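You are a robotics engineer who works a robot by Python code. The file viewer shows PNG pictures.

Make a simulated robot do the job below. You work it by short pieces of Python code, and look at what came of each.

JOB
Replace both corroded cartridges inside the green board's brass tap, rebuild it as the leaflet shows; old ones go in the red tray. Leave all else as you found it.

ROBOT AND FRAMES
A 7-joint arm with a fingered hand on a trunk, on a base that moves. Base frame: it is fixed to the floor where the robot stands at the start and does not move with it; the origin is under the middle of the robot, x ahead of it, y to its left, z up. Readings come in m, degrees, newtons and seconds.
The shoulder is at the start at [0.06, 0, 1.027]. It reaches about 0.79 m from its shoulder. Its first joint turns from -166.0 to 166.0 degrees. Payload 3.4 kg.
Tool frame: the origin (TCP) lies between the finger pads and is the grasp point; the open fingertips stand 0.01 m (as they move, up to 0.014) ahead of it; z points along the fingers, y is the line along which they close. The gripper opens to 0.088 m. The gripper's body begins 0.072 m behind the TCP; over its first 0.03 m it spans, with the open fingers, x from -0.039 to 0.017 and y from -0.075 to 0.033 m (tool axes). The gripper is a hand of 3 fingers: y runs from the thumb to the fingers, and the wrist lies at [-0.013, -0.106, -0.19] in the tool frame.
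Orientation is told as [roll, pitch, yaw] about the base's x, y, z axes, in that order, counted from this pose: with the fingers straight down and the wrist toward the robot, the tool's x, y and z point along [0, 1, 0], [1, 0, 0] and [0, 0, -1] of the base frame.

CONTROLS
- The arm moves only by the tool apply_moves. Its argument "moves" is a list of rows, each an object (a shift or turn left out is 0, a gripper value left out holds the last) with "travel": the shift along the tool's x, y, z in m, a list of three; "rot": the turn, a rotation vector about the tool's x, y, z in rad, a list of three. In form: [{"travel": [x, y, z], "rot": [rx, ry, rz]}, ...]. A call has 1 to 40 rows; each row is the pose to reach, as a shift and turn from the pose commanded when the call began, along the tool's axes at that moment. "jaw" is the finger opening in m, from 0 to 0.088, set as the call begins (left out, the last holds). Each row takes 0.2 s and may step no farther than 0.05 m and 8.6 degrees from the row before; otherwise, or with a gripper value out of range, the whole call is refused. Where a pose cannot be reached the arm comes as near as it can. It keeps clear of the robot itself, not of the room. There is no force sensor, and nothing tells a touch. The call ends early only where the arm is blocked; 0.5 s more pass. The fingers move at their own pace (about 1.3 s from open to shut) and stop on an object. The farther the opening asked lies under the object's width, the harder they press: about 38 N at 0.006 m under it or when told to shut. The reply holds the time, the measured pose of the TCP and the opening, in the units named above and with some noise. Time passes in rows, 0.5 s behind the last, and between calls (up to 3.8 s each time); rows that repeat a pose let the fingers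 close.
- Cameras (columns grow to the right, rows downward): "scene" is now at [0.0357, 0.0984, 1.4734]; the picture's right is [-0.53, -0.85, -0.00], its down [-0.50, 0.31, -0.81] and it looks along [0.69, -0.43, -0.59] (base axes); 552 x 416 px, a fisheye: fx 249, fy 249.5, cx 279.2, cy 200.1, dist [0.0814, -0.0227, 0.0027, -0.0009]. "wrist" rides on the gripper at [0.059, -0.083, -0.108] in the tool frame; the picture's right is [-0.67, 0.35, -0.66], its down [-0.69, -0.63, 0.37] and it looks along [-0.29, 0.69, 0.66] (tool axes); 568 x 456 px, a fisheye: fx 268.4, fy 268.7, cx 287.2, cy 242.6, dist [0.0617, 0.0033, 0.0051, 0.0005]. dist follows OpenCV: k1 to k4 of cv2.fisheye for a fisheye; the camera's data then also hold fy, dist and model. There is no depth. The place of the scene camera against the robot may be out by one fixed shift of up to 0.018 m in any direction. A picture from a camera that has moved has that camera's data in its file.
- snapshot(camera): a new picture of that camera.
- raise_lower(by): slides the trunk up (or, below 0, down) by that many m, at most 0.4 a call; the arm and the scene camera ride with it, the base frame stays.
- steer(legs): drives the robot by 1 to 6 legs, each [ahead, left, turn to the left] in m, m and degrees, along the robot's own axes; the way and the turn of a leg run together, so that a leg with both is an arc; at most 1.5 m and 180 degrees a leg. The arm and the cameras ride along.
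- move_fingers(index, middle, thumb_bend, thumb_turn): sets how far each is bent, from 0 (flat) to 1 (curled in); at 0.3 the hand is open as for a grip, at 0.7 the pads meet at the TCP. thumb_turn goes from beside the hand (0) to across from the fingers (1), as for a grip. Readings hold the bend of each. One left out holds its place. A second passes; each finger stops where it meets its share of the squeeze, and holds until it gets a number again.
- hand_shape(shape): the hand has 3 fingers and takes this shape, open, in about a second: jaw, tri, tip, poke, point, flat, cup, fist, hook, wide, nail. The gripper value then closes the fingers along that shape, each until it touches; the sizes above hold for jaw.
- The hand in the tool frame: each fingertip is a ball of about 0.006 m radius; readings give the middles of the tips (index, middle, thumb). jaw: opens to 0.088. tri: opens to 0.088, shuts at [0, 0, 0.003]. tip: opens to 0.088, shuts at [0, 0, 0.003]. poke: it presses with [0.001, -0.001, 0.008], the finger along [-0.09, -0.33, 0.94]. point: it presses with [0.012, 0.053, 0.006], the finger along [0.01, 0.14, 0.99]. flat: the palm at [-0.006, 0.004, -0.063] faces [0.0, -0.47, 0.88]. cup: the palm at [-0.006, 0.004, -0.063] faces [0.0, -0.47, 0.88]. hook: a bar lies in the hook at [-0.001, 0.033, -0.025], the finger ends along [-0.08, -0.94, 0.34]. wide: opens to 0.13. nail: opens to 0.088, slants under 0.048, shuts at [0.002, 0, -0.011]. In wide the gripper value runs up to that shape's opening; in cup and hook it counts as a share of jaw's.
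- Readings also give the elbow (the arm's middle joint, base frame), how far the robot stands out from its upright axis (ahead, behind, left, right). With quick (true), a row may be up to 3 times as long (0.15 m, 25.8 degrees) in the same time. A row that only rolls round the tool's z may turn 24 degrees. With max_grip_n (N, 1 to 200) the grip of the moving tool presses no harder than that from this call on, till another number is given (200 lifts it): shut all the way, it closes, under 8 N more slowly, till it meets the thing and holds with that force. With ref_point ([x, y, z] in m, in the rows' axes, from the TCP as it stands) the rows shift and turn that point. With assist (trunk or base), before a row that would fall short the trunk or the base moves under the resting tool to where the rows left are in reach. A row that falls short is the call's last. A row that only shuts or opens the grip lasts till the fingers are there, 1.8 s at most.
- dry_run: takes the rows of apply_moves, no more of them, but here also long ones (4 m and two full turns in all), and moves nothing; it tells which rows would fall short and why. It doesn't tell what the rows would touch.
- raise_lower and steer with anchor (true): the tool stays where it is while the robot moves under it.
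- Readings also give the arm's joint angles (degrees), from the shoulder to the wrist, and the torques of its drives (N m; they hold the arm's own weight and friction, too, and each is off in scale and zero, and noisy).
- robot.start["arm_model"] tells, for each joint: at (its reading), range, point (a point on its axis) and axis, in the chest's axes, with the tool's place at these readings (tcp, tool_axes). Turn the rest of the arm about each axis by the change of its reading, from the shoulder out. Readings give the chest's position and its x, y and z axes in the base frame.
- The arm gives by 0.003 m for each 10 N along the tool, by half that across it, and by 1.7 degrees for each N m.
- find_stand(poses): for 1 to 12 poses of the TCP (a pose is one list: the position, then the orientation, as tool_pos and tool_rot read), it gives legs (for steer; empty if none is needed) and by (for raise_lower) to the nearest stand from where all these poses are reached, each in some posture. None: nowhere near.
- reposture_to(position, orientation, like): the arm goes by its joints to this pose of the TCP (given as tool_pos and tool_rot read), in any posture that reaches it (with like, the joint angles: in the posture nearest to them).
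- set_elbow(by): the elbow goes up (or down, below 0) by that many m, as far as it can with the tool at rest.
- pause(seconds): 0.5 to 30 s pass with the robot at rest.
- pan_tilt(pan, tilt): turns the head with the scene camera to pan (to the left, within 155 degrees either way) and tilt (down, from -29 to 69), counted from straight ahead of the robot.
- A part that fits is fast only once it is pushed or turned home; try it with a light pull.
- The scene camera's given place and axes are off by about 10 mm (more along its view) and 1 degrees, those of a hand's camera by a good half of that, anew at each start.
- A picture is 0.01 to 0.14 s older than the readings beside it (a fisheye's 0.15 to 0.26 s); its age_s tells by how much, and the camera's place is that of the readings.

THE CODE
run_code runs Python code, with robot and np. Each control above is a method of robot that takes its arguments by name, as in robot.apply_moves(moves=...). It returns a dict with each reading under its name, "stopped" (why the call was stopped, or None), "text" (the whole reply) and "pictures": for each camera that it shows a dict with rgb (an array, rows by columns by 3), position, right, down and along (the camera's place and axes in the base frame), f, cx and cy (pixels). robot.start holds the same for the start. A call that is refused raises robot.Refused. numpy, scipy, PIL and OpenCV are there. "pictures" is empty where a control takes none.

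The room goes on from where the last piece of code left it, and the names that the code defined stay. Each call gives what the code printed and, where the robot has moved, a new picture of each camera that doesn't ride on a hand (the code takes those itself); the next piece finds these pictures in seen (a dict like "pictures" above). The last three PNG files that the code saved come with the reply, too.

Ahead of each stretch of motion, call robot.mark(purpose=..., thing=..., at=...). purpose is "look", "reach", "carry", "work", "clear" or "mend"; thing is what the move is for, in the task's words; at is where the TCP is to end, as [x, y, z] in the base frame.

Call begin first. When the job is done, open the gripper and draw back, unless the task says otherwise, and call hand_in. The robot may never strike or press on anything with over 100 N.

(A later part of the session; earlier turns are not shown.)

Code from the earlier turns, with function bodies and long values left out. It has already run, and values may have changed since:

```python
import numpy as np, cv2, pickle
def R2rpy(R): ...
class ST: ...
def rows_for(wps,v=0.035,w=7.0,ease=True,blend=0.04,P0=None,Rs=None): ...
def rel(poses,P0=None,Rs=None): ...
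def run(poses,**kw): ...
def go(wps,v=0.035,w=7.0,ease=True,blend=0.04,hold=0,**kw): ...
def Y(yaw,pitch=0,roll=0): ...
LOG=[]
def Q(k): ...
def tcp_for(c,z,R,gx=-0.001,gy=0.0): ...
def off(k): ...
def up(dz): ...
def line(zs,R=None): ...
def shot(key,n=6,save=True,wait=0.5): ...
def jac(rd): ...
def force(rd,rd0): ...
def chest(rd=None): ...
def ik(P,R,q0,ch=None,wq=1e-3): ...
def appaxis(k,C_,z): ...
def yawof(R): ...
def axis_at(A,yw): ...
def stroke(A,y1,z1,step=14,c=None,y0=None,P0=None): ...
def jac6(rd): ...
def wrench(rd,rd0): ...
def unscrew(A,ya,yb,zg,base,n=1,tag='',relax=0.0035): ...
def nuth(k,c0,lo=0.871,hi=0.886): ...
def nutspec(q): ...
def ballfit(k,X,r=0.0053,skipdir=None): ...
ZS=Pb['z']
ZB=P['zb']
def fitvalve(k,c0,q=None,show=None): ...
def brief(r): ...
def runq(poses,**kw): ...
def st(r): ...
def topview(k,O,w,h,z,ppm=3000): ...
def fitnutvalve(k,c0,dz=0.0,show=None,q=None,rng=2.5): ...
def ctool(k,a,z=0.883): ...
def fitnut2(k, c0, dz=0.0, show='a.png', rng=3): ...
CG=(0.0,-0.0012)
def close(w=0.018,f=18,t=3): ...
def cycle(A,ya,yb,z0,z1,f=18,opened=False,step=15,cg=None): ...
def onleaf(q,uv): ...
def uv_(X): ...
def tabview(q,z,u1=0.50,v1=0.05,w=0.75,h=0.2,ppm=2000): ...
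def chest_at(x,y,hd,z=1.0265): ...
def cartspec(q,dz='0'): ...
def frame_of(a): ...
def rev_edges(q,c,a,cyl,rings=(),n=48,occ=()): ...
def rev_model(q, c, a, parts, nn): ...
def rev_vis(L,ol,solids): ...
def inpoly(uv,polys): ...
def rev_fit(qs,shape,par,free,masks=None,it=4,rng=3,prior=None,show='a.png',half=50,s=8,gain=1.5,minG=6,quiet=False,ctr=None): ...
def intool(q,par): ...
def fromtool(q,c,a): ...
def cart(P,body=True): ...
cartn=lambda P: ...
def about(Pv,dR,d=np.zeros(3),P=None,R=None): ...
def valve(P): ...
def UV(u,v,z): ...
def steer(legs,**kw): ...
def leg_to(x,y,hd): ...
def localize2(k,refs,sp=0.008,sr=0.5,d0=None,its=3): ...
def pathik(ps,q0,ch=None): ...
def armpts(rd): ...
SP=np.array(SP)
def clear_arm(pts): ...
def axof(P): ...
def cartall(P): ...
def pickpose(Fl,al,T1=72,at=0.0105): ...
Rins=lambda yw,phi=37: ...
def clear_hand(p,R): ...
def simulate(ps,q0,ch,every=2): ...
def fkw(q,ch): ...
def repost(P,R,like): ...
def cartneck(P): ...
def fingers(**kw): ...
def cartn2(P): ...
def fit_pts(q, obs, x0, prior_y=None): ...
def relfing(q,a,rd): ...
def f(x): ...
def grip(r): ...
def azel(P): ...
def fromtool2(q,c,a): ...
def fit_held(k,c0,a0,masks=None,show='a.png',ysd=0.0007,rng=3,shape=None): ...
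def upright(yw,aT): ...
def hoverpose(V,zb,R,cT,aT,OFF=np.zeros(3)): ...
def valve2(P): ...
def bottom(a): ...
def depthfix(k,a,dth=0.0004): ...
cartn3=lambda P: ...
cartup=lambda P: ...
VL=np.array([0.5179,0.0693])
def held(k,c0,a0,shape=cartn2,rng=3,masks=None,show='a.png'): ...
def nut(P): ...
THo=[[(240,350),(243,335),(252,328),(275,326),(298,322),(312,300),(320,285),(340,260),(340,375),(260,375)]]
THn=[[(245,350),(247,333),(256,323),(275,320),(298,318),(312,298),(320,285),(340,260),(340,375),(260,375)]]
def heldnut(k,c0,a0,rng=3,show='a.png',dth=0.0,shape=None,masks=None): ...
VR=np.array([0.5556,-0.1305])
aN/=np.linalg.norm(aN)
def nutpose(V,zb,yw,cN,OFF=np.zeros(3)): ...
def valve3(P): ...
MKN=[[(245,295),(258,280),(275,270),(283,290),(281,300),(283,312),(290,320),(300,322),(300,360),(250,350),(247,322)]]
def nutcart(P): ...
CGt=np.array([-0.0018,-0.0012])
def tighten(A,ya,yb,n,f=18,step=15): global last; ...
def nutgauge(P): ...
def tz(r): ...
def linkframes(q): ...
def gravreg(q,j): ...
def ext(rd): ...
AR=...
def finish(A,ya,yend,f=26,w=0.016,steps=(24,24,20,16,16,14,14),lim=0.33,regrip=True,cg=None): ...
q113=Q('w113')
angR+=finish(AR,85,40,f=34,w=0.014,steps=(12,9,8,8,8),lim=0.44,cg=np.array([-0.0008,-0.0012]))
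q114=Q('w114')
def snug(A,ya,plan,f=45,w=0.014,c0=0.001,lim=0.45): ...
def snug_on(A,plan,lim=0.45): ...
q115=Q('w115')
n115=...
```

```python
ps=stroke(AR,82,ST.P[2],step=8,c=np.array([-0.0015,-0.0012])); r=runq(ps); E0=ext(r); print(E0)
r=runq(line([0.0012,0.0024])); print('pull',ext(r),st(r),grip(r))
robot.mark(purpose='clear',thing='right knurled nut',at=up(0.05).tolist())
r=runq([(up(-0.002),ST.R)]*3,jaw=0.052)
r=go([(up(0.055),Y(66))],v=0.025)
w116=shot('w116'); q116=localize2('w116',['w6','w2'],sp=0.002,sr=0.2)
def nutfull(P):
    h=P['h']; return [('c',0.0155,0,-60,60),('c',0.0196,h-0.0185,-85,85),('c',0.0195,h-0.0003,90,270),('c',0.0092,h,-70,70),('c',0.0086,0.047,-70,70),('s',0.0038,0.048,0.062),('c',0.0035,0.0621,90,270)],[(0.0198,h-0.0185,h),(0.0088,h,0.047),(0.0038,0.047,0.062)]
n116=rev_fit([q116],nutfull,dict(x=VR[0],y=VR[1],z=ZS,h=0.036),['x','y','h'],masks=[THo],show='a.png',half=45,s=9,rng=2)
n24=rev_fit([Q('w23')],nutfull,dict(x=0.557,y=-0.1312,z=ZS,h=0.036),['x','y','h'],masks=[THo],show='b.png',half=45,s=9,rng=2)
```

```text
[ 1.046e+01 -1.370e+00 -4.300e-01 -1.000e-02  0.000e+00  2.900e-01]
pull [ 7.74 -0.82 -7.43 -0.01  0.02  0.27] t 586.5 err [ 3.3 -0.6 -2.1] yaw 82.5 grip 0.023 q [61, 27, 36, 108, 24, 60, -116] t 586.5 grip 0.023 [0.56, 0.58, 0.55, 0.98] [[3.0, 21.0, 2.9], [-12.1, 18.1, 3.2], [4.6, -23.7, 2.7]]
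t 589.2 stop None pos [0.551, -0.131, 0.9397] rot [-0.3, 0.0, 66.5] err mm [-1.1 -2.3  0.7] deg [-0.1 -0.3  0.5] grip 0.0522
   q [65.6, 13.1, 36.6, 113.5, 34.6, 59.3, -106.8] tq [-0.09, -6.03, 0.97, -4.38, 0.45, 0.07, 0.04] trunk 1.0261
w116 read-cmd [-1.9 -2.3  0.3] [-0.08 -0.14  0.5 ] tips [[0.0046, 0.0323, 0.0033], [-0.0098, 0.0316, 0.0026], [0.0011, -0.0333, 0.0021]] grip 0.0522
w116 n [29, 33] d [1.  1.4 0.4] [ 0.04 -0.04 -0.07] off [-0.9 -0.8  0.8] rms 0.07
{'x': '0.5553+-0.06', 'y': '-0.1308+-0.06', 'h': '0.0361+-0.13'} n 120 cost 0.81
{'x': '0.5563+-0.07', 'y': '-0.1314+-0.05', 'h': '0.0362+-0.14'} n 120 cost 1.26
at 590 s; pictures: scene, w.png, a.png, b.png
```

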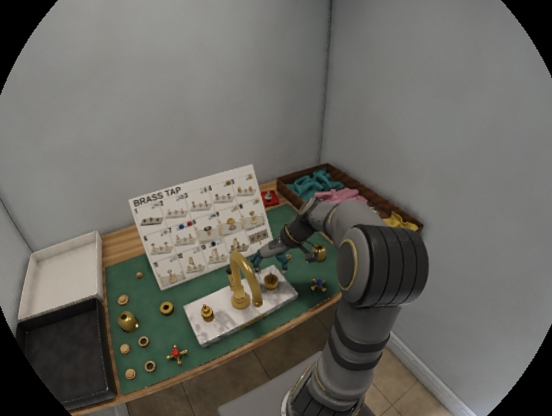

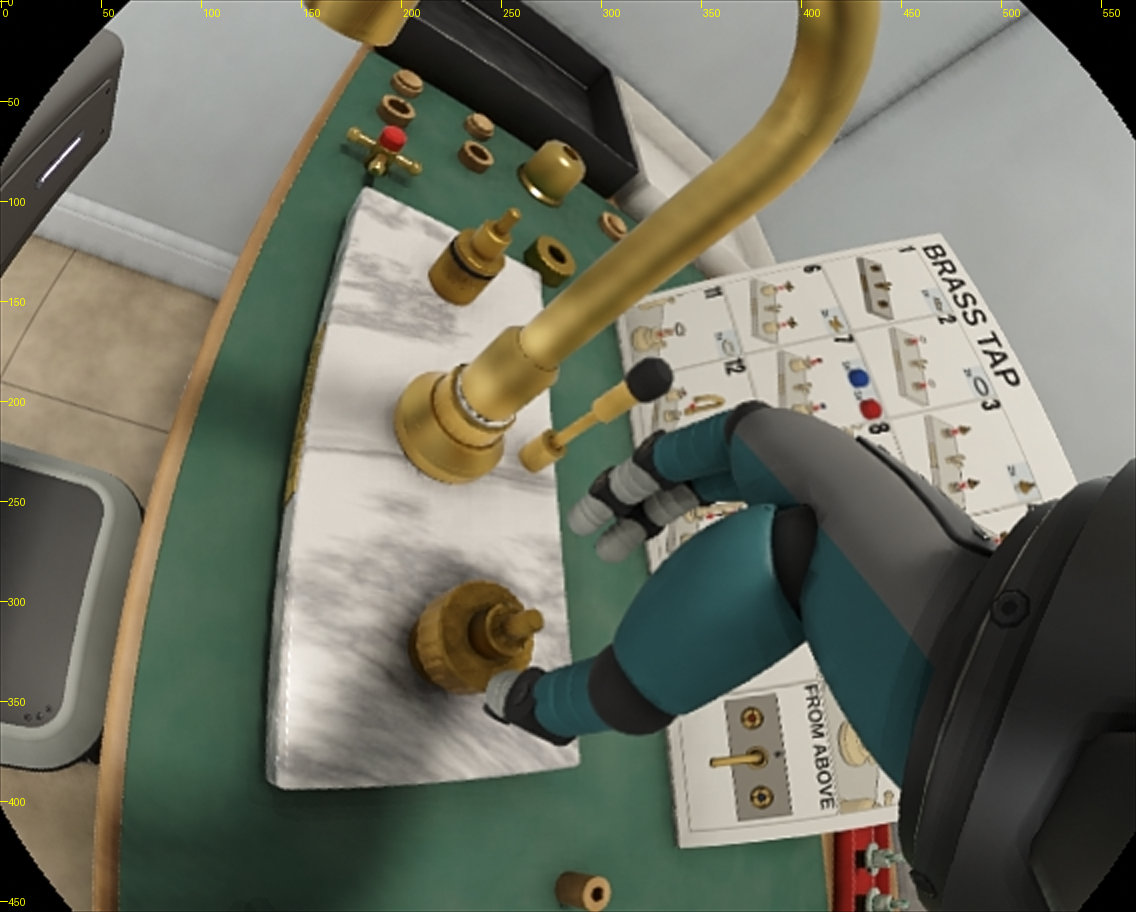

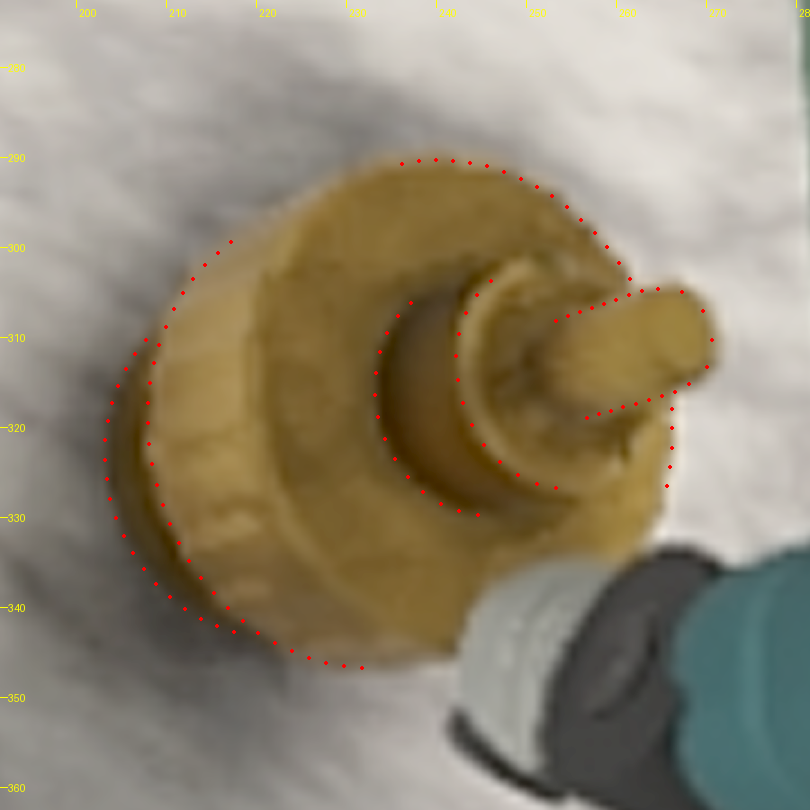

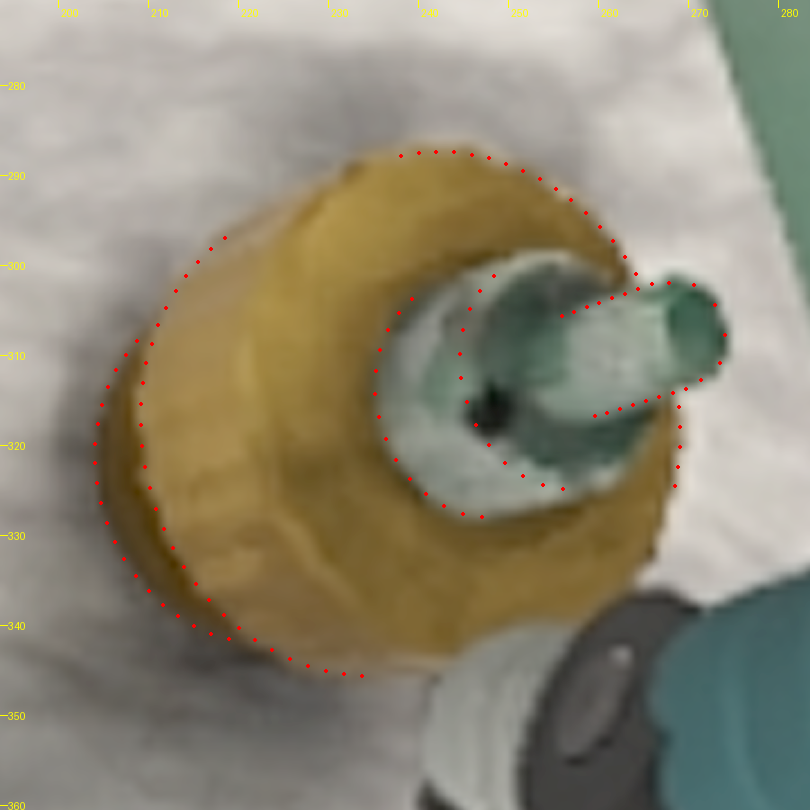

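```python
for P_,R_,rd in LOG:
    if 186<rd['time_s']<240: print(rd['time_s'],rd['tool_rot'][2],np.round(rd['joint angles']).astype(int).tolist(),rd['tool_pos'],rd['elbow'])
R=Y(0); OFF=np.array([-0.002,0.0005,0.0005])
G=tcp_for((0.593,0.186),0.8403,R,gx=-0.0015,gy=-0.0012)-OFF
w_a=[(np.array([0.58,-0.135,1.01]),Y(55)),(np.array([0.62,-0.085,1.06]),Y(42)),(np.array([0.625,0.06,1.06]),Y(22)),(np.array([0.605,0.165,0.98]),Y(5)),(G+[0,0,0.035],R)]
ps=rows_for(w_a,v=0.04,w=7,blend=0.06); print(len(ps)); o=simulate(ps,ST.r['joint angles'],chest(ST.r),3)
cl=min(clear_hand(*p_)[0] for p_ in ps); print('min hand-spout',cl)
```

```text
186.2 4.9 [103, -54, 131, 82, 15, 32, 43] [0.5796, 0.31, 0.8521] [0.2326, 0.1303, 1.1619]
187.2 4.9 [103, -54, 132, 82, 15, 31, 43] [0.5793, 0.3109, 0.8513] [0.2341, 0.13, 1.1613]
187.6 4.9 [103, -54, 132, 82, 15, 31, 44] [0.5794, 0.3108, 0.8517] [0.2341, 0.13, 1.1613]
189.4 4.9 [102, -49, 128, 80, 14, 39, 41] [0.5803, 0.3111, 0.9121] [0.2279, 0.1163, 1.1847]
194.1 -155.0 [120, -60, 106, 78, 39, 115, 149] [0.5249, 0.0693, 0.9355] [0.3007, 0.1114, 1.1436]
196.6 -154.9 [120, -65, 109, 80, 43, 110, 149] [0.5266, 0.0679, 0.8842] [0.3102, 0.1214, 1.1223]
198.4 -154.8 [120, -65, 109, 80, 43, 109, 149] [0.5263, 0.0674, 0.8858] [0.3102, 0.1214, 1.1223]
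201.2 -3.2 [76, -21, 97, 135, -8, 12, 46] [0.5328, 0.0716, 0.8864] [0.1853, 0.0119, 1.267]
204.4 -3.1 [76, -20, 97, 135, -8, 12, 46] [0.5275, 0.0694, 0.8851] [0.1837, 0.012, 1.27]
207.7 -155.2 [118, -65, 108, 82, 43, 109, 149] [0.5185, 0.0682, 0.8843] [0.3003, 0.1238, 1.1281]
209.1 -155.2 [118, -65, 108, 83, 43, 109, 149] [0.5167, 0.0696, 0.8836] [0.2995, 0.1239, 1.127]
210.1 -155.3 [118, -65, 108, 83, 43, 109, 149] [0.5166, 0.0701, 0.8837] [0.2995, 0.1239, 1.127]
212.1 -125.9 [109, -63, 107, 88, 32, 98, 127] [0.5185, 0.0675, 0.8844] [0.266, 0.1343, 1.1337]
213.9 -125.2 [108, -63, 107, 88, 32, 98, 126] [0.5198, 0.0653, 0.8854] [0.2637, 0.1349, 1.1356]
215.0 -119.3 [106, -63, 106, 90, 30, 94, 122] [0.5196, 0.0664, 0.8839] [0.2531, 0.1362, 1.138]
216.2 -113.3 [104, -62, 106, 92, 28, 91, 118] [0.5199, 0.067, 0.884] [0.2455, 0.1384, 1.1402]
217.4 -107.1 [102, -60, 107, 94, 25, 87, 115] [0.5205, 0.068, 0.8843] [0.2369, 0.1373, 1.1453]
218.5 -107.1 [102, -61, 107, 94, 25, 87, 114] [0.5211, 0.0668, 0.8835] [0.2389, 0.1387, 1.1457]
220.9 -107.0 [102, -60, 107, 94, 25, 87, 114] [0.5156, 0.0684, 0.8846] [0.2345, 0.1373, 1.1479]
222.8 -107.0 [102, -60, 107, 94, 25, 87, 114] [0.5159, 0.0686, 0.8844] [0.2345, 0.1373, 1.1479]
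225.3 -2.8 [71, -21, 93, 137, -7, 12, 46] [0.5182, 0.0699, 0.8852] [0.174, 0.0087, 1.2681]
226.7 -3.1 [71, -21, 93, 137, -7, 12, 46] [0.5188, 0.0704, 0.8857] [0.1761, 0.0069, 1.2695]
229.5 -155.1 [117, -65, 107, 83, 44, 109, 148] [0.5144, 0.0693, 0.8844] [0.2988, 0.1239, 1.1284]
230.8 -155.1 [117, -65, 107, 83, 44, 109, 148] [0.5167, 0.069, 0.8837] [0.2988, 0.1239, 1.1284]
234.0 -3.2 [69, -21, 91, 137, -5, 12, 44] [0.5167, 0.0694, 0.8855] [0.1716, 0.0078, 1.2669]
237.4 -155.1 [118, -63, 110, 84, 42, 108, 150] [0.5151, 0.0691, 0.8857] [0.2985, 0.1234, 1.1344]
238.7 -155.0 [118, -63, 110, 83, 42, 108, 150] [0.5163, 0.0688, 0.8857] [0.3005, 0.1208, 1.134]
16
0 [ 0.558 -0.13   0.953] [  65   12   37  112   35   60 -103] e 0.0 arm-spout 0.161 hand spout/table [0.056 0.154] wrist [ 0.52 -0.23  1.14]
3 [ 0.602 -0.108  1.037] [ 61   6  38 102  34  60 -77] e 0.0 arm-spout 0.171 hand spout/table [0.084 0.238] wrist [ 0.54 -0.19  1.23]
6 [ 0.623 -0.009  1.06 ] [ 51   1  45 102  23  46 -40] e 0.0 arm-spout 0.137 hand spout/table [0.065 0.261] wrist [ 0.54 -0.07  1.25]
9 [0.618 0.095 1.033] [ 32   6  49 104 -15  37  17] e 0.0 arm-spout 0.146 hand spout/table [0.089 0.234] wrist [0.52 0.05 1.22]
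12 [0.603 0.169 0.956] [  5  19  39 104 -54  40  71] e 0.0 arm-spout 0.174 hand spout/table [0.157 0.156] wrist [0.5  0.15 1.15]
15 [0.596 0.187 0.875] [ -6  29  31 106 -71  39  94] e 0.0 arm-spout 0.155 hand spout/table [0.18  0.075] wrist [0.49 0.17 1.06]
15 [0.596 0.187 0.875] [ -6  29  31 106 -71  39  94] e 0.0 arm-spout 0.155 hand spout/table [0.18  0.075] wrist [0.49 0.17 1.06]
min hand-spout 0.05571308769764377
at 590 s; pictures: none, as the robot has not moved
```

```python
Pv=np.array([*VL,0.89])
test=[ps[3],ps[6],ps[9],ps[12],ps[-1],(G,R),(G+[0,0,0.1],R),(Pv+[0,0,0.05],Y(-3)),(Pv,Y(-3))]+[(Pv,Y(y_)) for y_ in (-30,-60,-90,-110,-125,-140,-155)]
rr=robot.dry_run(moves=rel(test)); print(rr['text'])
ps2=rows_for([(Pv+[0,0,0.05],Y(-3)),(Pv,Y(-3))]+[(Pv,Y(y_)) for y_ in (-60,-110,-155)],P0=ps[-1][0],Rs=R,w=12)
o2=simulate(ps2,o[-1][0],chest(ST.r),3)
ch=chest(ST.r); Ph=G+[0,0,0.06]
qb=ik(Ph,R,np.array([90,-40,115,110,0,25,45.]),ch); print(np.round(qb[0]),qb[1]); qb=qb[0]
for i0 in (7,9):
    qa=o[i0][0]; print('from',i0,np.round(qa))
    for s_ in np.linspace(0,1,7):
        P_,R_,pts=fkw(qa+(qb-qa)*s_,ch); print(round(s_,2),np.round(P_,3),np.round(R2rpy(R_)),np.round(clear_hand(P_,R_),3),clear_arm(pts).min())
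```

```text
every row is in reach
fingertips at the last pose, as now bent (base frame): [[0.49, 0.051, 0.887], [0.483, 0.064, 0.887], [0.546, 0.082, 0.888]]
0 [0.589 0.177 0.88 ] [ -5  26  32 109 -70  38  94] e 0.0 arm-spout 0.155 hand spout/table [0.171 0.081] wrist [0.48 0.16 1.07]
3 [0.542 0.106 0.92 ] [  3   4  33 127 -54  31  83] e 0.0 arm-spout 0.137 hand spout/table [0.1  0.12] wrist [0.44 0.1  1.11]
6 [0.518 0.069 0.895] [  4  -1  30 138 -60  25  90] e 0.0 arm-spout 0.11 hand spout/table [0.061 0.096] wrist [0.41 0.06 1.09]
9 [0.518 0.069 0.89 ] [ -3  11  32 126 -56  54 120] e 0.0 arm-spout 0.15 hand spout/table [0.052 0.091] wrist [0.43 0.12 1.08]
12 [0.518 0.069 0.89 ] [ -8  23  29 110 -45  76 140] e 0.0 arm-spout 0.165 hand spout/table [0.057 0.091] wrist [0.47 0.17 1.08]
15 [0.518 0.069 0.89 ] [ -9  33  25  95 -31  90 160] e 0.0 arm-spout 0.151 hand spout/table [0.053 0.091] wrist [0.54 0.17 1.08]
18 [0.518 0.069 0.89 ] [-23  37  -2  85  -4  95 172] e 0.0 arm-spout 0.146 hand spout/table [0.07  0.091] wrist [0.59 0.15 1.08]
20 [0.518 0.069 0.89 ] [-37  40 -25  84  13  97 172] e 0.0 arm-spout 0.143 hand spout/table [0.079 0.091] wrist [0.61 0.13 1.08]
[102. -34. 125. 105.   7.  24.  38.] 0.0017663919819002215
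from 7 [ 46.   1.  48. 102.  13.  42. -23.]
0.0 [0.624 0.029 1.06 ] [ 0. -0. 26.] [0.081 0.26 ] 0.138
0.17 [0.62  0.062 1.083] [-1. -4. 21.] [0.097 0.285] 0.157
0.33 [0.616 0.096 1.086] [-1. -7. 17.] [0.111 0.29 ] 0.173
0.5 [0.613 0.13  1.069] [-1. -8. 13.] [0.127 0.272] 0.184
0.67 [0.61  0.158 1.029] [-1. -7.  9.] [0.145 0.233] 0.191
0.83 [0.606 0.178 0.971] [-1. -4.  5.] [0.164 0.174] 0.198
1.0 [0.596 0.187 0.9  ] [-0. -0. -0.] [0.18 0.1 ] 0.205
from 9 [ 32.   6.  49. 104. -15.  37.  17.]
0.0 [0.618 0.095 1.033] [ 0. -0. 16.] [0.089 0.234] 0.146
0.17 [0.612 0.117 1.07 ] [ 2. -6. 14.] [0.115 0.273] 0.172
0.33 [0.605 0.141 1.085] [  2. -10.  12.] [0.138 0.286] 0.193
0.5 [0.6   0.165 1.074] [  2. -11.  10.] [0.156 0.274] 0.206
0.67 [0.599 0.184 1.037] [  1. -10.   8.] [0.168 0.238] 0.21
0.83 [0.6   0.192 0.976] [ 0. -6.  5.] [0.178 0.18 ] 0.209
1.0 [0.596 0.187 0.9  ] [-0. -0. -0.] [0.18 0.1 ] 0.205
at 590 s; pictures: scene
```

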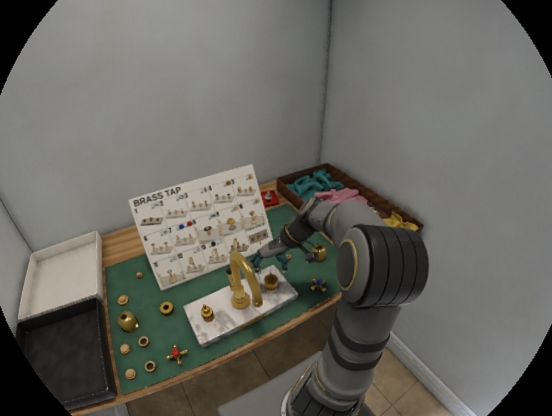

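```python
Pm=np.array([0.618,-0.075,1.06]); Rm=Y(40)
psA=rows_for([(np.array([0.58,-0.133,1.01]),Y(55)),(Pm,Rm)],v=0.04,w=7,blend=0.05); oA=pathik(psA,ST.r['joint angles'],ch); qa=oA[-1][0]
Ph=G+[0,0,0.05]; qb=ik(Ph,R,np.array([100,-34,125,105,7,24,38.]),ch)[0]
def jcheck(qa,qb,ch,n=13,pr=True):
    m=9;zs=[]
    for s_ in np.linspace(0,1,n):
        P_,R_,pts=fkw(qa+(qb-qa)*s_,ch); c1=clear_hand(P_,R_); tipc=np.linalg.norm(SP-P_,axis=1).min(); m=min(m,c1[0],tipc-0.02); zs.append(P_[2])
        if pr: print(round(s_,2),np.round(P_,3),np.round(R2rpy(R_)),np.round(c1,3),clear_arm(pts).min())
    return m
m_=jcheck(qa,qb,ch); print(m_)
if m_>0.05:
    robot.mark(purpose='reach',thing='left knurled nut',at=G.tolist())
    r=run(psA); m_=jcheck(np.array(r['joint angles']),qb,ch,pr=False); print(m_)
    if m_>0.05:
        r=repost(Ph,R,qb)
        w117=shot('w117'); q117=localize2('w117',['w42','w38'],sp=0.002,sr=0.2)
        n117=rev_fit([q117],nut,dict(x=0.593,y=0.186,z=ZB+0.0185),['x','y'],masks=[THo],show='a.png',half=45,s=9)
```

```text
0.0 [ 0.618 -0.075  1.06 ] [-0. -0. 40.] [0.082 0.26 ] 0.164
0.08 [ 0.62  -0.053  1.074] [-1. -0. 36.] [0.075 0.274] 0.16
0.17 [ 0.621 -0.029  1.083] [-2. -1. 32.] [0.075 0.284] 0.158
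0.25 [ 0.621 -0.005  1.088] [-3. -1. 28.] [0.083 0.289] 0.157
0.33 [0.622 0.02  1.088] [-4. -2. 24.] [0.093 0.289] 0.157
0.42 [0.622 0.046 1.083] [-4. -3. 20.] [0.097 0.283] 0.158
0.5 [0.622 0.071 1.071] [-5. -3. 17.] [0.097 0.272] 0.16
0.58 [0.622 0.096 1.054] [-5. -4. 14.] [0.102 0.255] 0.163
0.67 [0.621 0.119 1.031] [-4. -4. 11.] [0.114 0.232] 0.168
0.75 [0.618 0.14  1.002] [-4. -4.  8.] [0.129 0.204] 0.174
0.83 [0.614 0.158 0.969] [-3. -3.  6.] [0.147 0.17 ] 0.183
0.92 [0.607 0.174 0.931] [-1. -2.  3.] [0.164 0.132] 0.194
1.0 [0.596 0.187 0.89 ] [-0. -0. -0.] [0.18 0.09] 0.205
0.0730615640667398
t 591.8 stop None pos [0.6171, -0.0731, 1.0589] rot [0.0, 0.0, 40.4] err mm [-0.9  1.9 -1.1] deg [0.  0.  0.4] grip 0.0522
   q [55.5, 4.1, 38.6, 99.5, 30.3, 55.6, -62.1] tq [0.43, -4.5, 0.12, -5.66, 0.36, -0.08, -0.03] trunk 1.0261
0.07241667193679745
t 594.9 stop None pos [0.5965, 0.1871, 0.8899] rot [-0.1, 0.1, 0.1] err mm [0.3 0.1 0.1] deg [-0.1  0.1  0.1] grip 0.0522
   q [102.4, -36.6, 124.7, 105.3, 11.4, 23.4, 35.1] tq [-0.02, 8.51, -3.52, -3.94, -0.12, -0.31, -0.03] trunk 1.0256
w117 read-cmd [ 1.1 -0.2  0.1] [-0.03  0.15  0.14] tips [[0.0046, 0.0323, 0.0033], [-0.0098, 0.0316, 0.0026], [0.0011, -0.0333, 0.0021]] grip 0.0522
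w117 n [22, 17] d [-0.1 -0.9  0.1] [-0.03 -0.   -0.06] off [ 1.  -1.1  0.3] rms 0.06
{'x': '0.5934+-0.06', 'y': '0.1873+-0.06'} n 146 cost 1.74
at 595 s; pictures: scene, w.png, a.png
```

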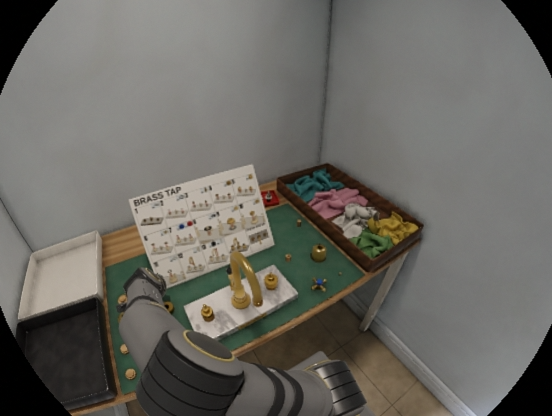

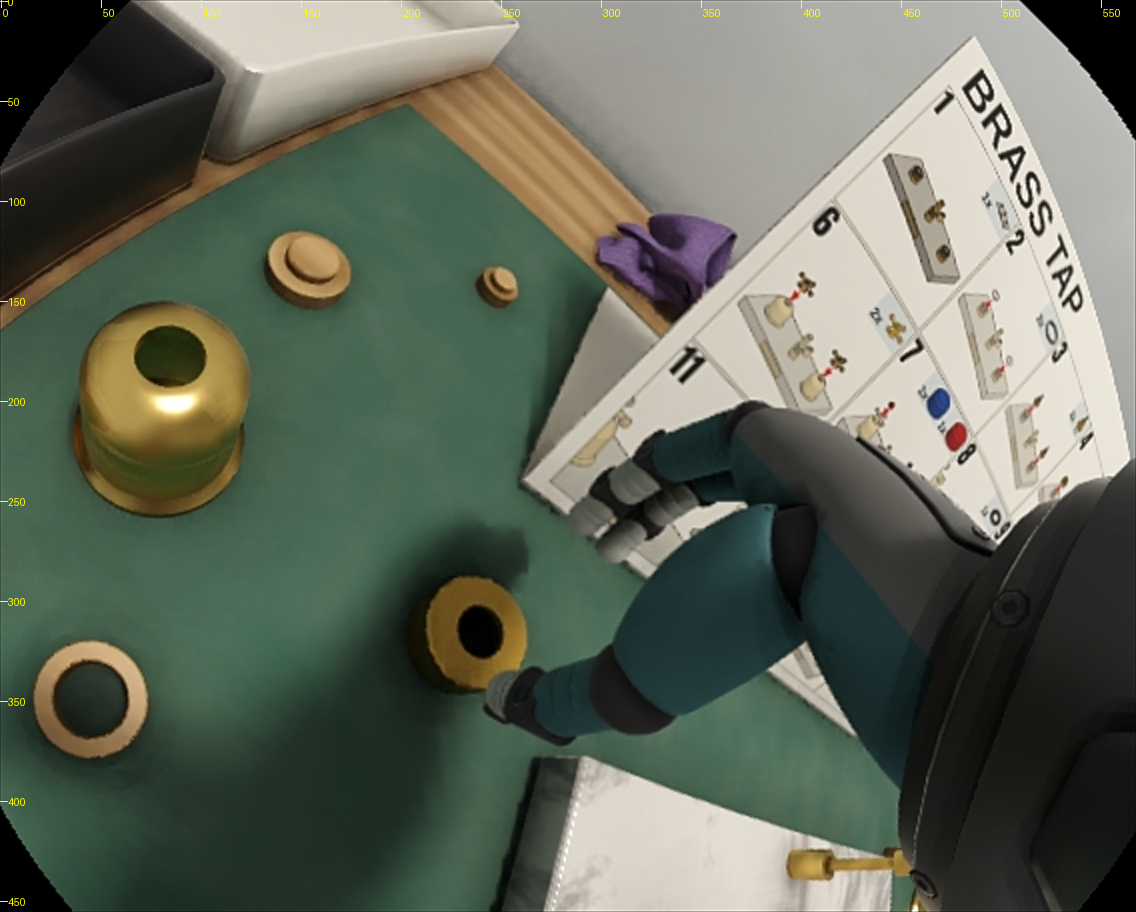

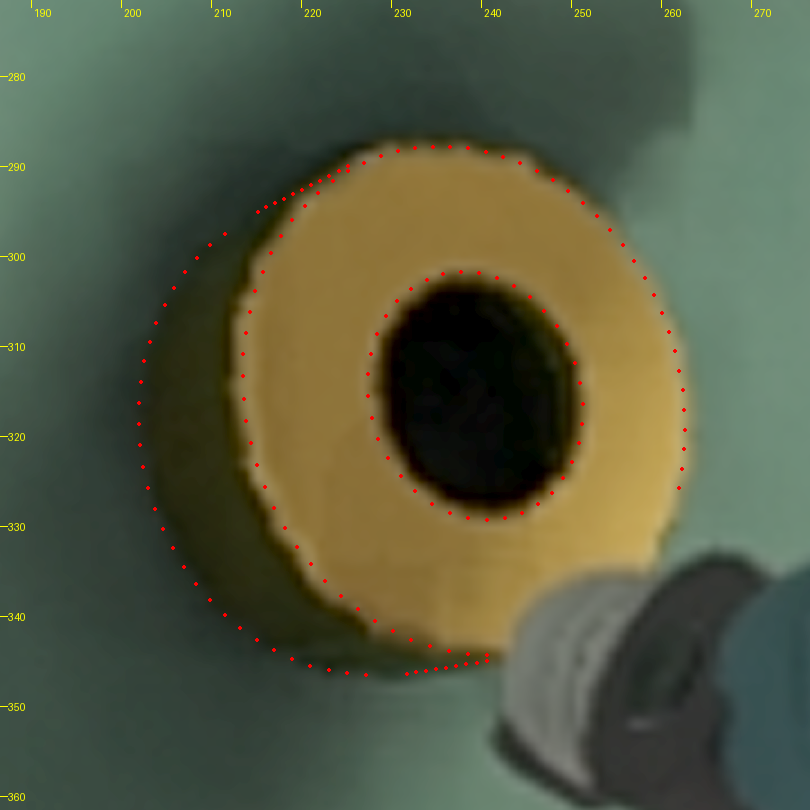

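```python
R=ST.R.copy(); OFF=np.array([0.001,-0.0008,0.0003])
G=tcp_for((0.5934,0.1873),0.8403,R,gx=-0.0015,gy=-0.0012)-OFF
robot.mark(purpose='reach',thing='left knurled nut',at=G.tolist())
r=go([(G+[0,0,0.025],R),(G,R)],v=0.02)
r=close(w=0.018,f=12); print(grip(r))
robot.mark(purpose='carry',thing='left knurled nut onto the left valve',at=[float(VL[0]),float(VL[1]),0.891])
r=runq(line([0.002,0.006,0.012])); print(grip(r))
w118=shot('w118',save=False,wait=0.5); q118=localize2('w118',['w42','w38'],sp=0.002,sr=0.2)
n118,cT,aT=heldnut('w118',[-0.002,-0.0014,-0.007],[0,0,-1],show=None); cN=cT.copy()
if abs(cT[0]+0.002)<0.002 and 0.028<ST.r['grip_width']<0.035:
    OFF=np.array([0.001,0.0,0.0]); Hh_,Ri=nutpose(VL,0.927,-2,cN,OFF); H2,_=nutpose(VL,0.899,-2,cN,OFF)
    w_a=[(ST.P+[-0.003,-0.005,0.06],Y(0)),(Hh_+[0.015,0.03,0.008],Ri),(Hh_+[0,0,0.004],Ri)]
    ps=rows_for(w_a,v=0.025,w=8,blend=0.02)+rows_for([(H2,Ri)],v=0.012,P0=Hh_+[0,0,0.004],Rs=Ri)
    r=run(ps); print(grip(r))
    w119=shot('w119'); q119=localize2('w119',['w42','w38'],sp=0.002,sr=0.2)
    v119=rev_fit([q119],valve3,dict(x=VL[0],y=VL[1],z=ZS),['x','y'],masks=[MKN],half=48,s=10,rng=2.5,gain=2,show='b.png')
    n119,cT,aT=heldnut('w119',cN,aN,show=None)
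    B_=np.array([n119['x'],n119['y'],n119['z']]); print('nut top',B_,'rel',np.round((B_-[v119['x'],v119['y'],v119['z']])*1e3,1),np.round(axof(n119),3))
```

```text
t 596.9 stop None pos [0.5944, 0.1891, 0.8398] rot [-0.2, 0.2, 0.1] err mm [ 0.8 -0.5 -0.2] deg [-0.2  0.2  0.1] grip 0.0522
   q [105.6, -42.4, 129.8, 106.5, 15.0, 16.9, 35.4] tq [0.4, 8.4, -3.11, -3.54, 0.03, -0.45, -0.02] trunk 1.0256
t 598.0 grip 0.0339 [0.54, 0.54, 0.55, 1.0] [[5.8, 23.1, 3.2], [-9.9, 23.1, 2.9], [-0.4, -23.1, 2.7]]
t 599.1 grip 0.0337 [0.55, 0.55, 0.55, 1.0] [[6.3, 21.9, 3.4], [-9.4, 22.2, 3.2], [-0.4, -23.1, 2.7]]
w118 read-cmd [ 0.4 -0.2  0.6] [-0.11  0.18  0.06] tips [[0.0063, 0.0219, 0.0034], [-0.0094, 0.0222, 0.0032], [-0.0004, -0.0231, 0.0027]] grip 0.0337
w118 n [30, 25] d [ 0.5 -0.9  0.2] [-0.    0.02 -0.04] off [ 0.9 -1.1  0.9] rms 0.07
{'x': '0.5937+-0.23', 'y': '0.1876+-0.16', 'z': '0.8601+-0.30', 'tx': '-0.0105+-6.21', 'ty': '0.0157+-6.20'} n 109 cost 1.28
raw c [-1.  -0.8 -7.2]
depth shift 1.3 radii [23.2 23.4 23.2]
c [-1.6 -0.  -6.3] axis [ 0.014 -0.014 -1.   ] phi 1.1
    idx a -9.9 b -8.0 y 21.8 r 23.2
    mid a -9.9 b 7.7 y 22.1 r 23.4
    th a -8.6 b -1.3 y -23.2 r 23.2
t 603.1 stop None pos [0.5162, 0.0722, 0.9112] rot [0.1, 0.1, -2.0] err mm [-0.8  1.3 -0. ] deg [ 0.1  0.1 -0. ] grip 0.0334
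   q [55.2, -19.9, 76.1, 136.9, -4.4, 16.9, 40.0] tq [0.44, 0.69, -1.6, -4.5, -0.12, -0.51, 0.06] trunk 1.0258
t 603.1 grip 0.0334 [0.55, 0.55, 0.55, 1.0] [[5.1, 22.9, 2.9], [-9.4, 22.2, 3.2], [0.7, -24.6, 1.8]]
w119 read-cmd [0.4 0.5 0.5] [ 0.11  0.12 -0.03] tips [[0.0051, 0.0229, 0.0029], [-0.0094, 0.0222, 0.0032], [0.0007, -0.0246, 0.0018]] grip 0.0334
w119 n [60, 59] d [ 0.4 -0.5  0.8] [ 0.05 -0.03 -0.07] off [0.8 0.1 1.4] rms 0.07
{'x': '0.5181+-0.05', 'y': '0.0691+-0.04'} n 102 cost 1.38
{'x': '0.5174+-0.21', 'y': '0.0694+-0.14', 'z': '0.9200+-0.28', 'tx': '0.0090+-5.72', 'ty': '-0.0491+-4.93'} n 111 cost 1.43
raw c [-1.6 -0.3 -7.4]
depth shift -0.1 radii [24.2 24.2 24.2]
c [-1.5 -0.4 -7.5] axis [-0.046  0.009 -0.999] phi 2.7
    idx a -10.4 b -6.1 y 23.4 r 24.2
    mid a -10.1 b 8.4 y 22.7 r 24.2
    th a -9.6 b -1.8 y -24.1 r 24.2
nut top [0.51732178 0.06941079 0.92009314] rel [-0.7  0.3 63.5] [ 0.009 -0.049  1.   ]
at 604 s; pictures: scene, w.png, b.png
```

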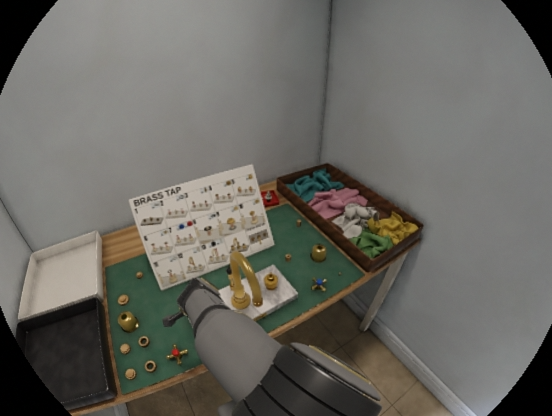

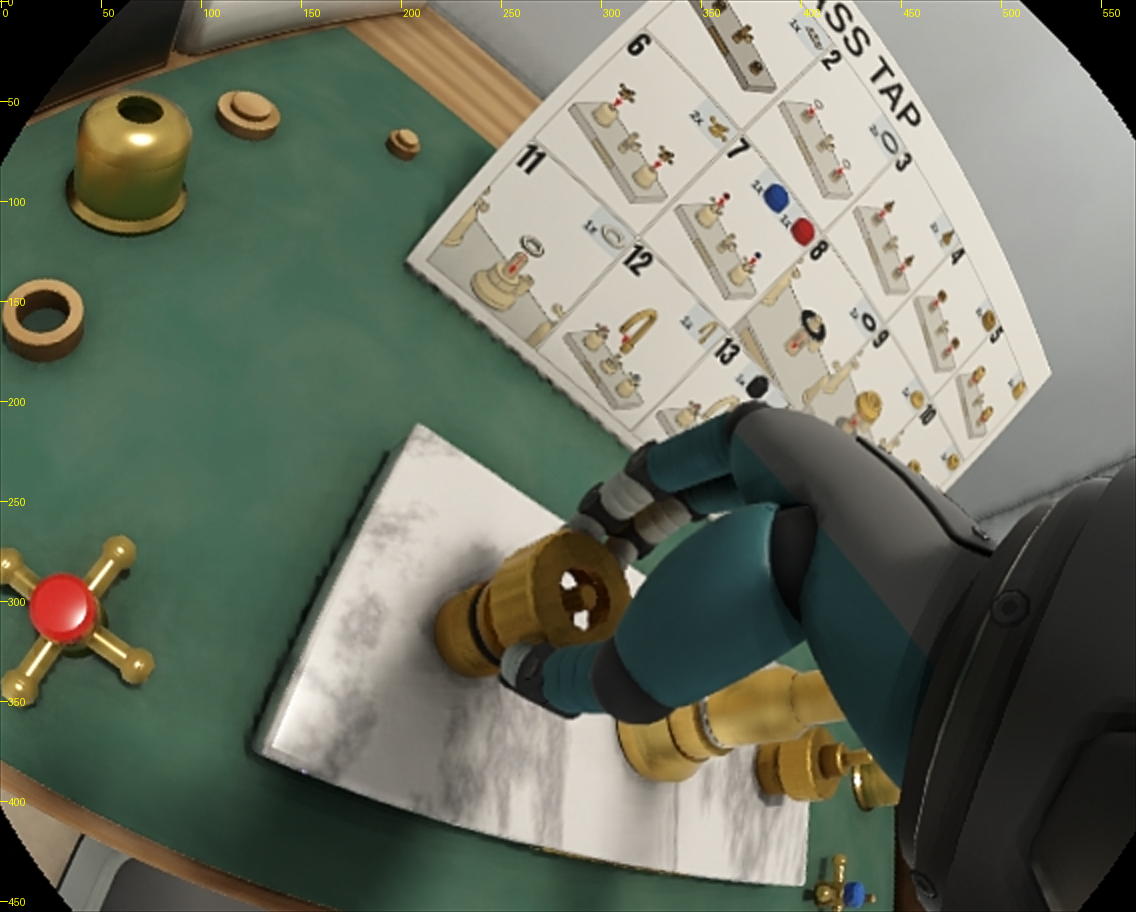

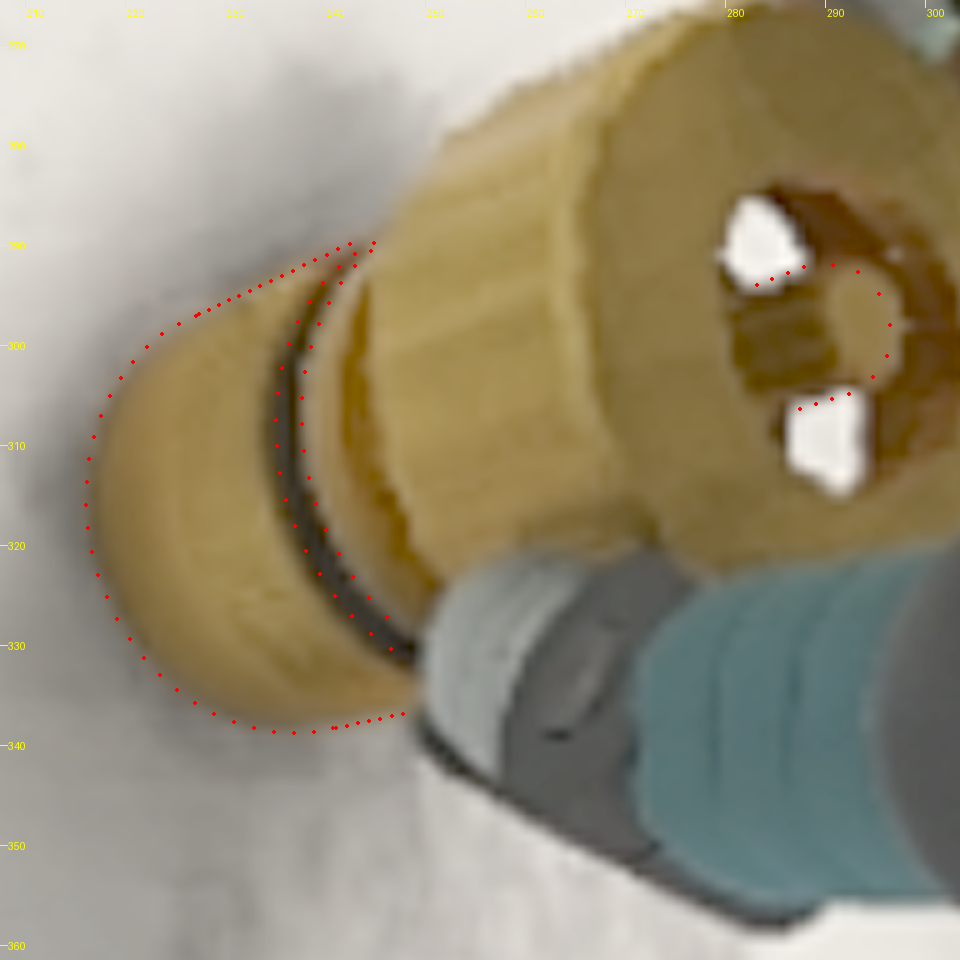

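```python
import inspect
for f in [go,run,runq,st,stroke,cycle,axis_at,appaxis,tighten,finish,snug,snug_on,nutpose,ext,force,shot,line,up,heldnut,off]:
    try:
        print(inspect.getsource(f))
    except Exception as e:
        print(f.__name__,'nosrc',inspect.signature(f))
print(ST.P,R2rpy(ST.R))
print(AR,CGt)
```

```text
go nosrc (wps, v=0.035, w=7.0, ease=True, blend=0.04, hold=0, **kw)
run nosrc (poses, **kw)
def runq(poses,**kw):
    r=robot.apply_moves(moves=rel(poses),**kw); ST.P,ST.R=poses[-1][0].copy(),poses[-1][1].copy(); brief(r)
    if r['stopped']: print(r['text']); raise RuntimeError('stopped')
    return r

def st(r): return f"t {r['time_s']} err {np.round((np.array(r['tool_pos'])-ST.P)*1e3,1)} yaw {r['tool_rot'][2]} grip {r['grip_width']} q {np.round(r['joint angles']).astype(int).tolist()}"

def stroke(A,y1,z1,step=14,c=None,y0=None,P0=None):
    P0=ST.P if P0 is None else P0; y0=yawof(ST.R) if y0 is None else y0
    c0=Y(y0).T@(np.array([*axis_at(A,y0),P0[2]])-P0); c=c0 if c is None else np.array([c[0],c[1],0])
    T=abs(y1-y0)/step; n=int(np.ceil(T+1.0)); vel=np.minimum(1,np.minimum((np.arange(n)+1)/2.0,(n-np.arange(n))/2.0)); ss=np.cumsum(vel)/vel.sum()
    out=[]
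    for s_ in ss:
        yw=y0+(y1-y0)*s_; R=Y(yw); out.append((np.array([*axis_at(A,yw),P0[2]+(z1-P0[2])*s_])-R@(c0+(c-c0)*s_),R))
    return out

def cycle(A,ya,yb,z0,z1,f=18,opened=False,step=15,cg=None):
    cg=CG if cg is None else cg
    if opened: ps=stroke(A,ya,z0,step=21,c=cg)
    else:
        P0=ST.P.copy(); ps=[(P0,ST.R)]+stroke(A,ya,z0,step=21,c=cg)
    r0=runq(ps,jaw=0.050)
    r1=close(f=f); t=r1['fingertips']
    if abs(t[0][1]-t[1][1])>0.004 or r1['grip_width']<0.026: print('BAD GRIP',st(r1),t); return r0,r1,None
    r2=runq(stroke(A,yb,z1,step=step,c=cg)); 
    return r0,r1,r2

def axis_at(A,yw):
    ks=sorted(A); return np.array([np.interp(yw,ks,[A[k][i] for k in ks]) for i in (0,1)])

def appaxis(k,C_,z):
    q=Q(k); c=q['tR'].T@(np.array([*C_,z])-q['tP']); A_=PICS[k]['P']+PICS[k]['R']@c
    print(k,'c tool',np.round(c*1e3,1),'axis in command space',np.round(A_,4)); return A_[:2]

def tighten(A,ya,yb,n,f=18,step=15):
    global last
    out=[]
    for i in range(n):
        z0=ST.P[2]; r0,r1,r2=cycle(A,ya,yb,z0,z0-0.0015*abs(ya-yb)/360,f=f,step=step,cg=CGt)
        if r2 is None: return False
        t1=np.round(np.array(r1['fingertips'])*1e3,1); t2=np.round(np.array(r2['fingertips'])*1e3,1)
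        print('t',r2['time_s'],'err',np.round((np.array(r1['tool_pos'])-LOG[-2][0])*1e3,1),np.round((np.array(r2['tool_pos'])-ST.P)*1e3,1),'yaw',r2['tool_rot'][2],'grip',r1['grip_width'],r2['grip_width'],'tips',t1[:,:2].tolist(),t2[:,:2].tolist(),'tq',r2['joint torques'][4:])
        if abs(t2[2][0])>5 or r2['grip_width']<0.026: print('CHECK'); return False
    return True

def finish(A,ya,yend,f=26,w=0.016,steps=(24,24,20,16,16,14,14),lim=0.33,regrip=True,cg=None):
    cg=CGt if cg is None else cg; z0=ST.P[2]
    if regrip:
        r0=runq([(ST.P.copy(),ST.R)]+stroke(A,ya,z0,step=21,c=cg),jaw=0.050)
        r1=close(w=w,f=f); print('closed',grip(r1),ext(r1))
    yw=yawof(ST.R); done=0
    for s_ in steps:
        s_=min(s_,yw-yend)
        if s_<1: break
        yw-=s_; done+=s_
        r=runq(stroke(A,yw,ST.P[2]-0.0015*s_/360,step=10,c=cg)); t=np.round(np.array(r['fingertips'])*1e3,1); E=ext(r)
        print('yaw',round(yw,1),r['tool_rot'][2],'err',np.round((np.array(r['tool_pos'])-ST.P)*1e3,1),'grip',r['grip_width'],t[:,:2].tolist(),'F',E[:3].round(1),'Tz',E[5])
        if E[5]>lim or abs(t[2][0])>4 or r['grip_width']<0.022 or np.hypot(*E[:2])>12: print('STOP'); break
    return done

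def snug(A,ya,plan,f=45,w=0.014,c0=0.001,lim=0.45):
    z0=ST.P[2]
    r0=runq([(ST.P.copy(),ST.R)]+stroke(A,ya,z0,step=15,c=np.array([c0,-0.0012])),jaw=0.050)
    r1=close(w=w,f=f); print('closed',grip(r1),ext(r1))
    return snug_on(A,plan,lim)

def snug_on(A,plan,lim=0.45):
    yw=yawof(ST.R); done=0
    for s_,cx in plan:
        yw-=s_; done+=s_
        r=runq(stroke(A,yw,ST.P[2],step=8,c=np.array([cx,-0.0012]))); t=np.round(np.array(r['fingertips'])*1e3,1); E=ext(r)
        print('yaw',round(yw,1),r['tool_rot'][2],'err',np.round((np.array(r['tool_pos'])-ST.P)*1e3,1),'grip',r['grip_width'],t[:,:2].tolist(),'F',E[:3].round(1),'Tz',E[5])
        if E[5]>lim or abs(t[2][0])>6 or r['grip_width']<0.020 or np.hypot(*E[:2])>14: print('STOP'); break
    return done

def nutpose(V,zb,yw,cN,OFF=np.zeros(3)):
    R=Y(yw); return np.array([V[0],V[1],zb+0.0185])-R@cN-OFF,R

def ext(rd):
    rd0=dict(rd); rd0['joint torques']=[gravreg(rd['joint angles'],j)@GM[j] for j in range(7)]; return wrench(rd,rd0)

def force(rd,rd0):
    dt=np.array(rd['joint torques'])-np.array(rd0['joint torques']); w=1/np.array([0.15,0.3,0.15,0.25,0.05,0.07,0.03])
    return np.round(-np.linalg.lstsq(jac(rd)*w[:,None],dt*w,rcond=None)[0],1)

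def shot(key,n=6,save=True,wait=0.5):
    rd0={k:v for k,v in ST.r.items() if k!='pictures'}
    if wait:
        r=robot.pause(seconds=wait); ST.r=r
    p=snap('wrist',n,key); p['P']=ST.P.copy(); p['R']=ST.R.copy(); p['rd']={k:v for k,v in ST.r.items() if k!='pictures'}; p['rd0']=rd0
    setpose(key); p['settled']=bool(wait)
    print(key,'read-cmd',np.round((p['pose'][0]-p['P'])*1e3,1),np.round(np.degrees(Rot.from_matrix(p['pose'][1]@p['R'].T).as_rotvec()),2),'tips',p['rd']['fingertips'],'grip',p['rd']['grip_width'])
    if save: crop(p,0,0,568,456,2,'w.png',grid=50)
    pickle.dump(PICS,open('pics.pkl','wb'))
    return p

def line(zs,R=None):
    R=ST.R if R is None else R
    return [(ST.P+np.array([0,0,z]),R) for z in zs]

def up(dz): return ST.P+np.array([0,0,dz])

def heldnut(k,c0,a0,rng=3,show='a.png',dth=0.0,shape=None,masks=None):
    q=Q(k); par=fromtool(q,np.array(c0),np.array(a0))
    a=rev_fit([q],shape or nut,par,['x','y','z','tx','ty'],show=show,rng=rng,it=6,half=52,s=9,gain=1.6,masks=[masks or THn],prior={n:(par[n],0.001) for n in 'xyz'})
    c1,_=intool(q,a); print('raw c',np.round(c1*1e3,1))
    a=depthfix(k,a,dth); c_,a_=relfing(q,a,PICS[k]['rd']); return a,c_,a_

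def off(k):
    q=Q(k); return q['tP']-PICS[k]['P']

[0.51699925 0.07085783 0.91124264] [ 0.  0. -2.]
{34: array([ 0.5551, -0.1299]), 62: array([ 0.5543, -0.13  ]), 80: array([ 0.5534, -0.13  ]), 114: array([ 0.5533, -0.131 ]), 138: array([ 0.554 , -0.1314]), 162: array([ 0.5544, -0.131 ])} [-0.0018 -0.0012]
at 604 s; pictures: none, as the robot has not moved
```

```python
p=shot('w120',wait=0)
print(ST.r['tool_pos'],ST.r['tool_rot'],grip(ST.r),ext(ST.r))
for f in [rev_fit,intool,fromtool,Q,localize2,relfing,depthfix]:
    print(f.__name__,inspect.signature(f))
print(CGt, CG)
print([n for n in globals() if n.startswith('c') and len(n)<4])
```

```text
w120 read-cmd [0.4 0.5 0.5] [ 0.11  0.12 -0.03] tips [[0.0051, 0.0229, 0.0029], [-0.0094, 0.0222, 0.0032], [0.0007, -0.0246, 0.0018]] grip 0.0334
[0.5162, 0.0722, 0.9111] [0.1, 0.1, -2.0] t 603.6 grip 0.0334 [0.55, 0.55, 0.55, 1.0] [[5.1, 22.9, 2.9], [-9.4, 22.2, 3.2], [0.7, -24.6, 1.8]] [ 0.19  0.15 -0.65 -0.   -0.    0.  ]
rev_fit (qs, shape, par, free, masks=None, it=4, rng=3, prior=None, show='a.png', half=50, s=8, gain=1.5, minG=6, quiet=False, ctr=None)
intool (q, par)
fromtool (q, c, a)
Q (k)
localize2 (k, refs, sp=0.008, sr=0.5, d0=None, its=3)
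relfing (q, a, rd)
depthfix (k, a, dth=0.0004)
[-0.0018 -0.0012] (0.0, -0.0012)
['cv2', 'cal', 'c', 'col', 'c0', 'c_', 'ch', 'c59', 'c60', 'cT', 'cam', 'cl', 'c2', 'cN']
at 604 s; pictures: w.png
```

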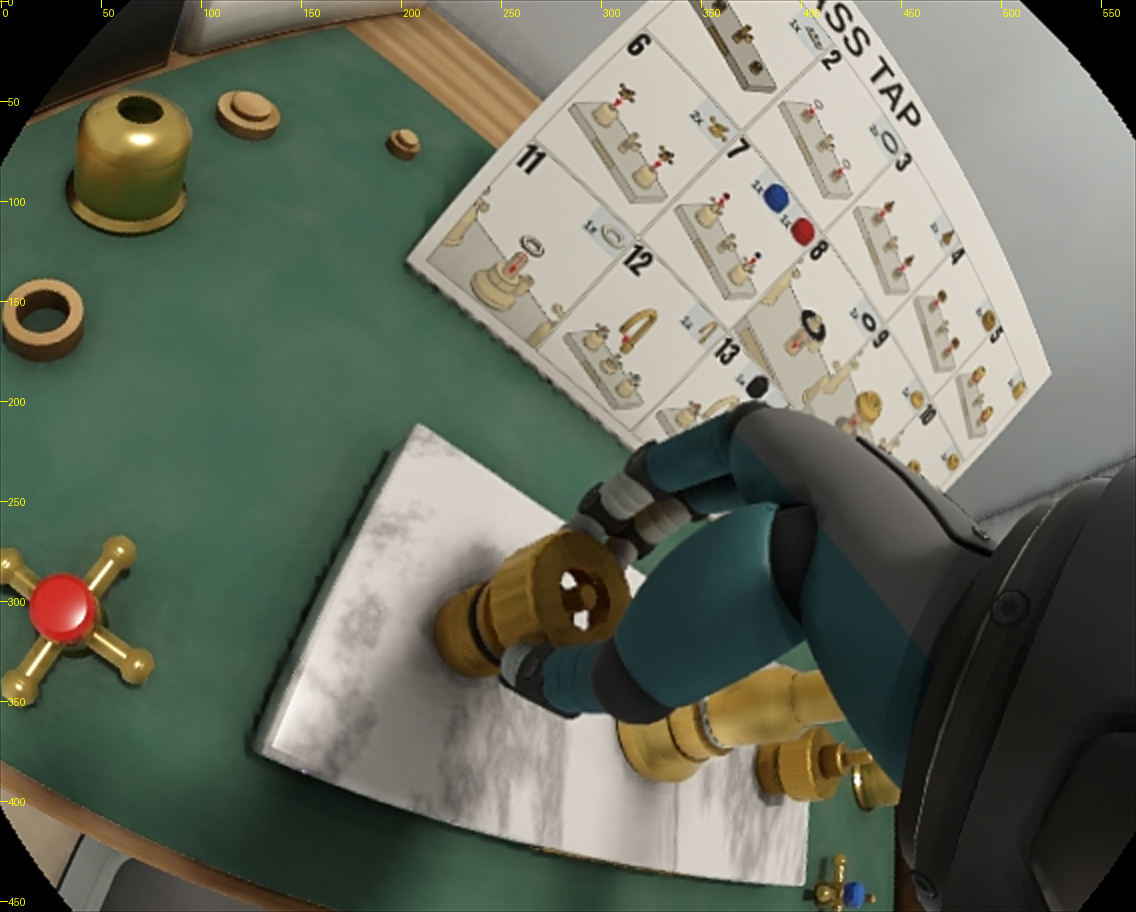

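```python
robot.mark(purpose='carry',thing='left knurled nut',at=[0.5175,0.0706,0.890])
rd0=ST.r
P0=ST.P.copy()
ps=[(P0+np.array([0.0005*min(1,(i+1)/2),-0.0003*min(1,(i+1)/2),-dz]),ST.R) for i,dz in enumerate([0.001,0.003,0.006,0.009,0.012,0.014,0.015])]
r=runq(ps); print(grip(r),force(r,rd0),ext(r))
p=shot('w121')
```

```text
t 605.4 grip 0.0334 [0.55, 0.55, 0.55, 1.0] [[5.7, 22.1, 2.5], [-8.9, 23.1, 3.3], [0.1, -24.2, 1.5]] [-2.5 -0.5  3.5] [-1.81 -0.31  1.68  0.01 -0.01  0.05]
w121 read-cmd [ 0.7 -0.3  1. ] [0.13 0.03 0.  ] tips [[0.0057, 0.0221, 0.0025], [-0.0089, 0.0231, 0.0033], [0.0001, -0.0242, 0.0015]] grip 0.0334
at 606 s; pictures: scene, w.png
```

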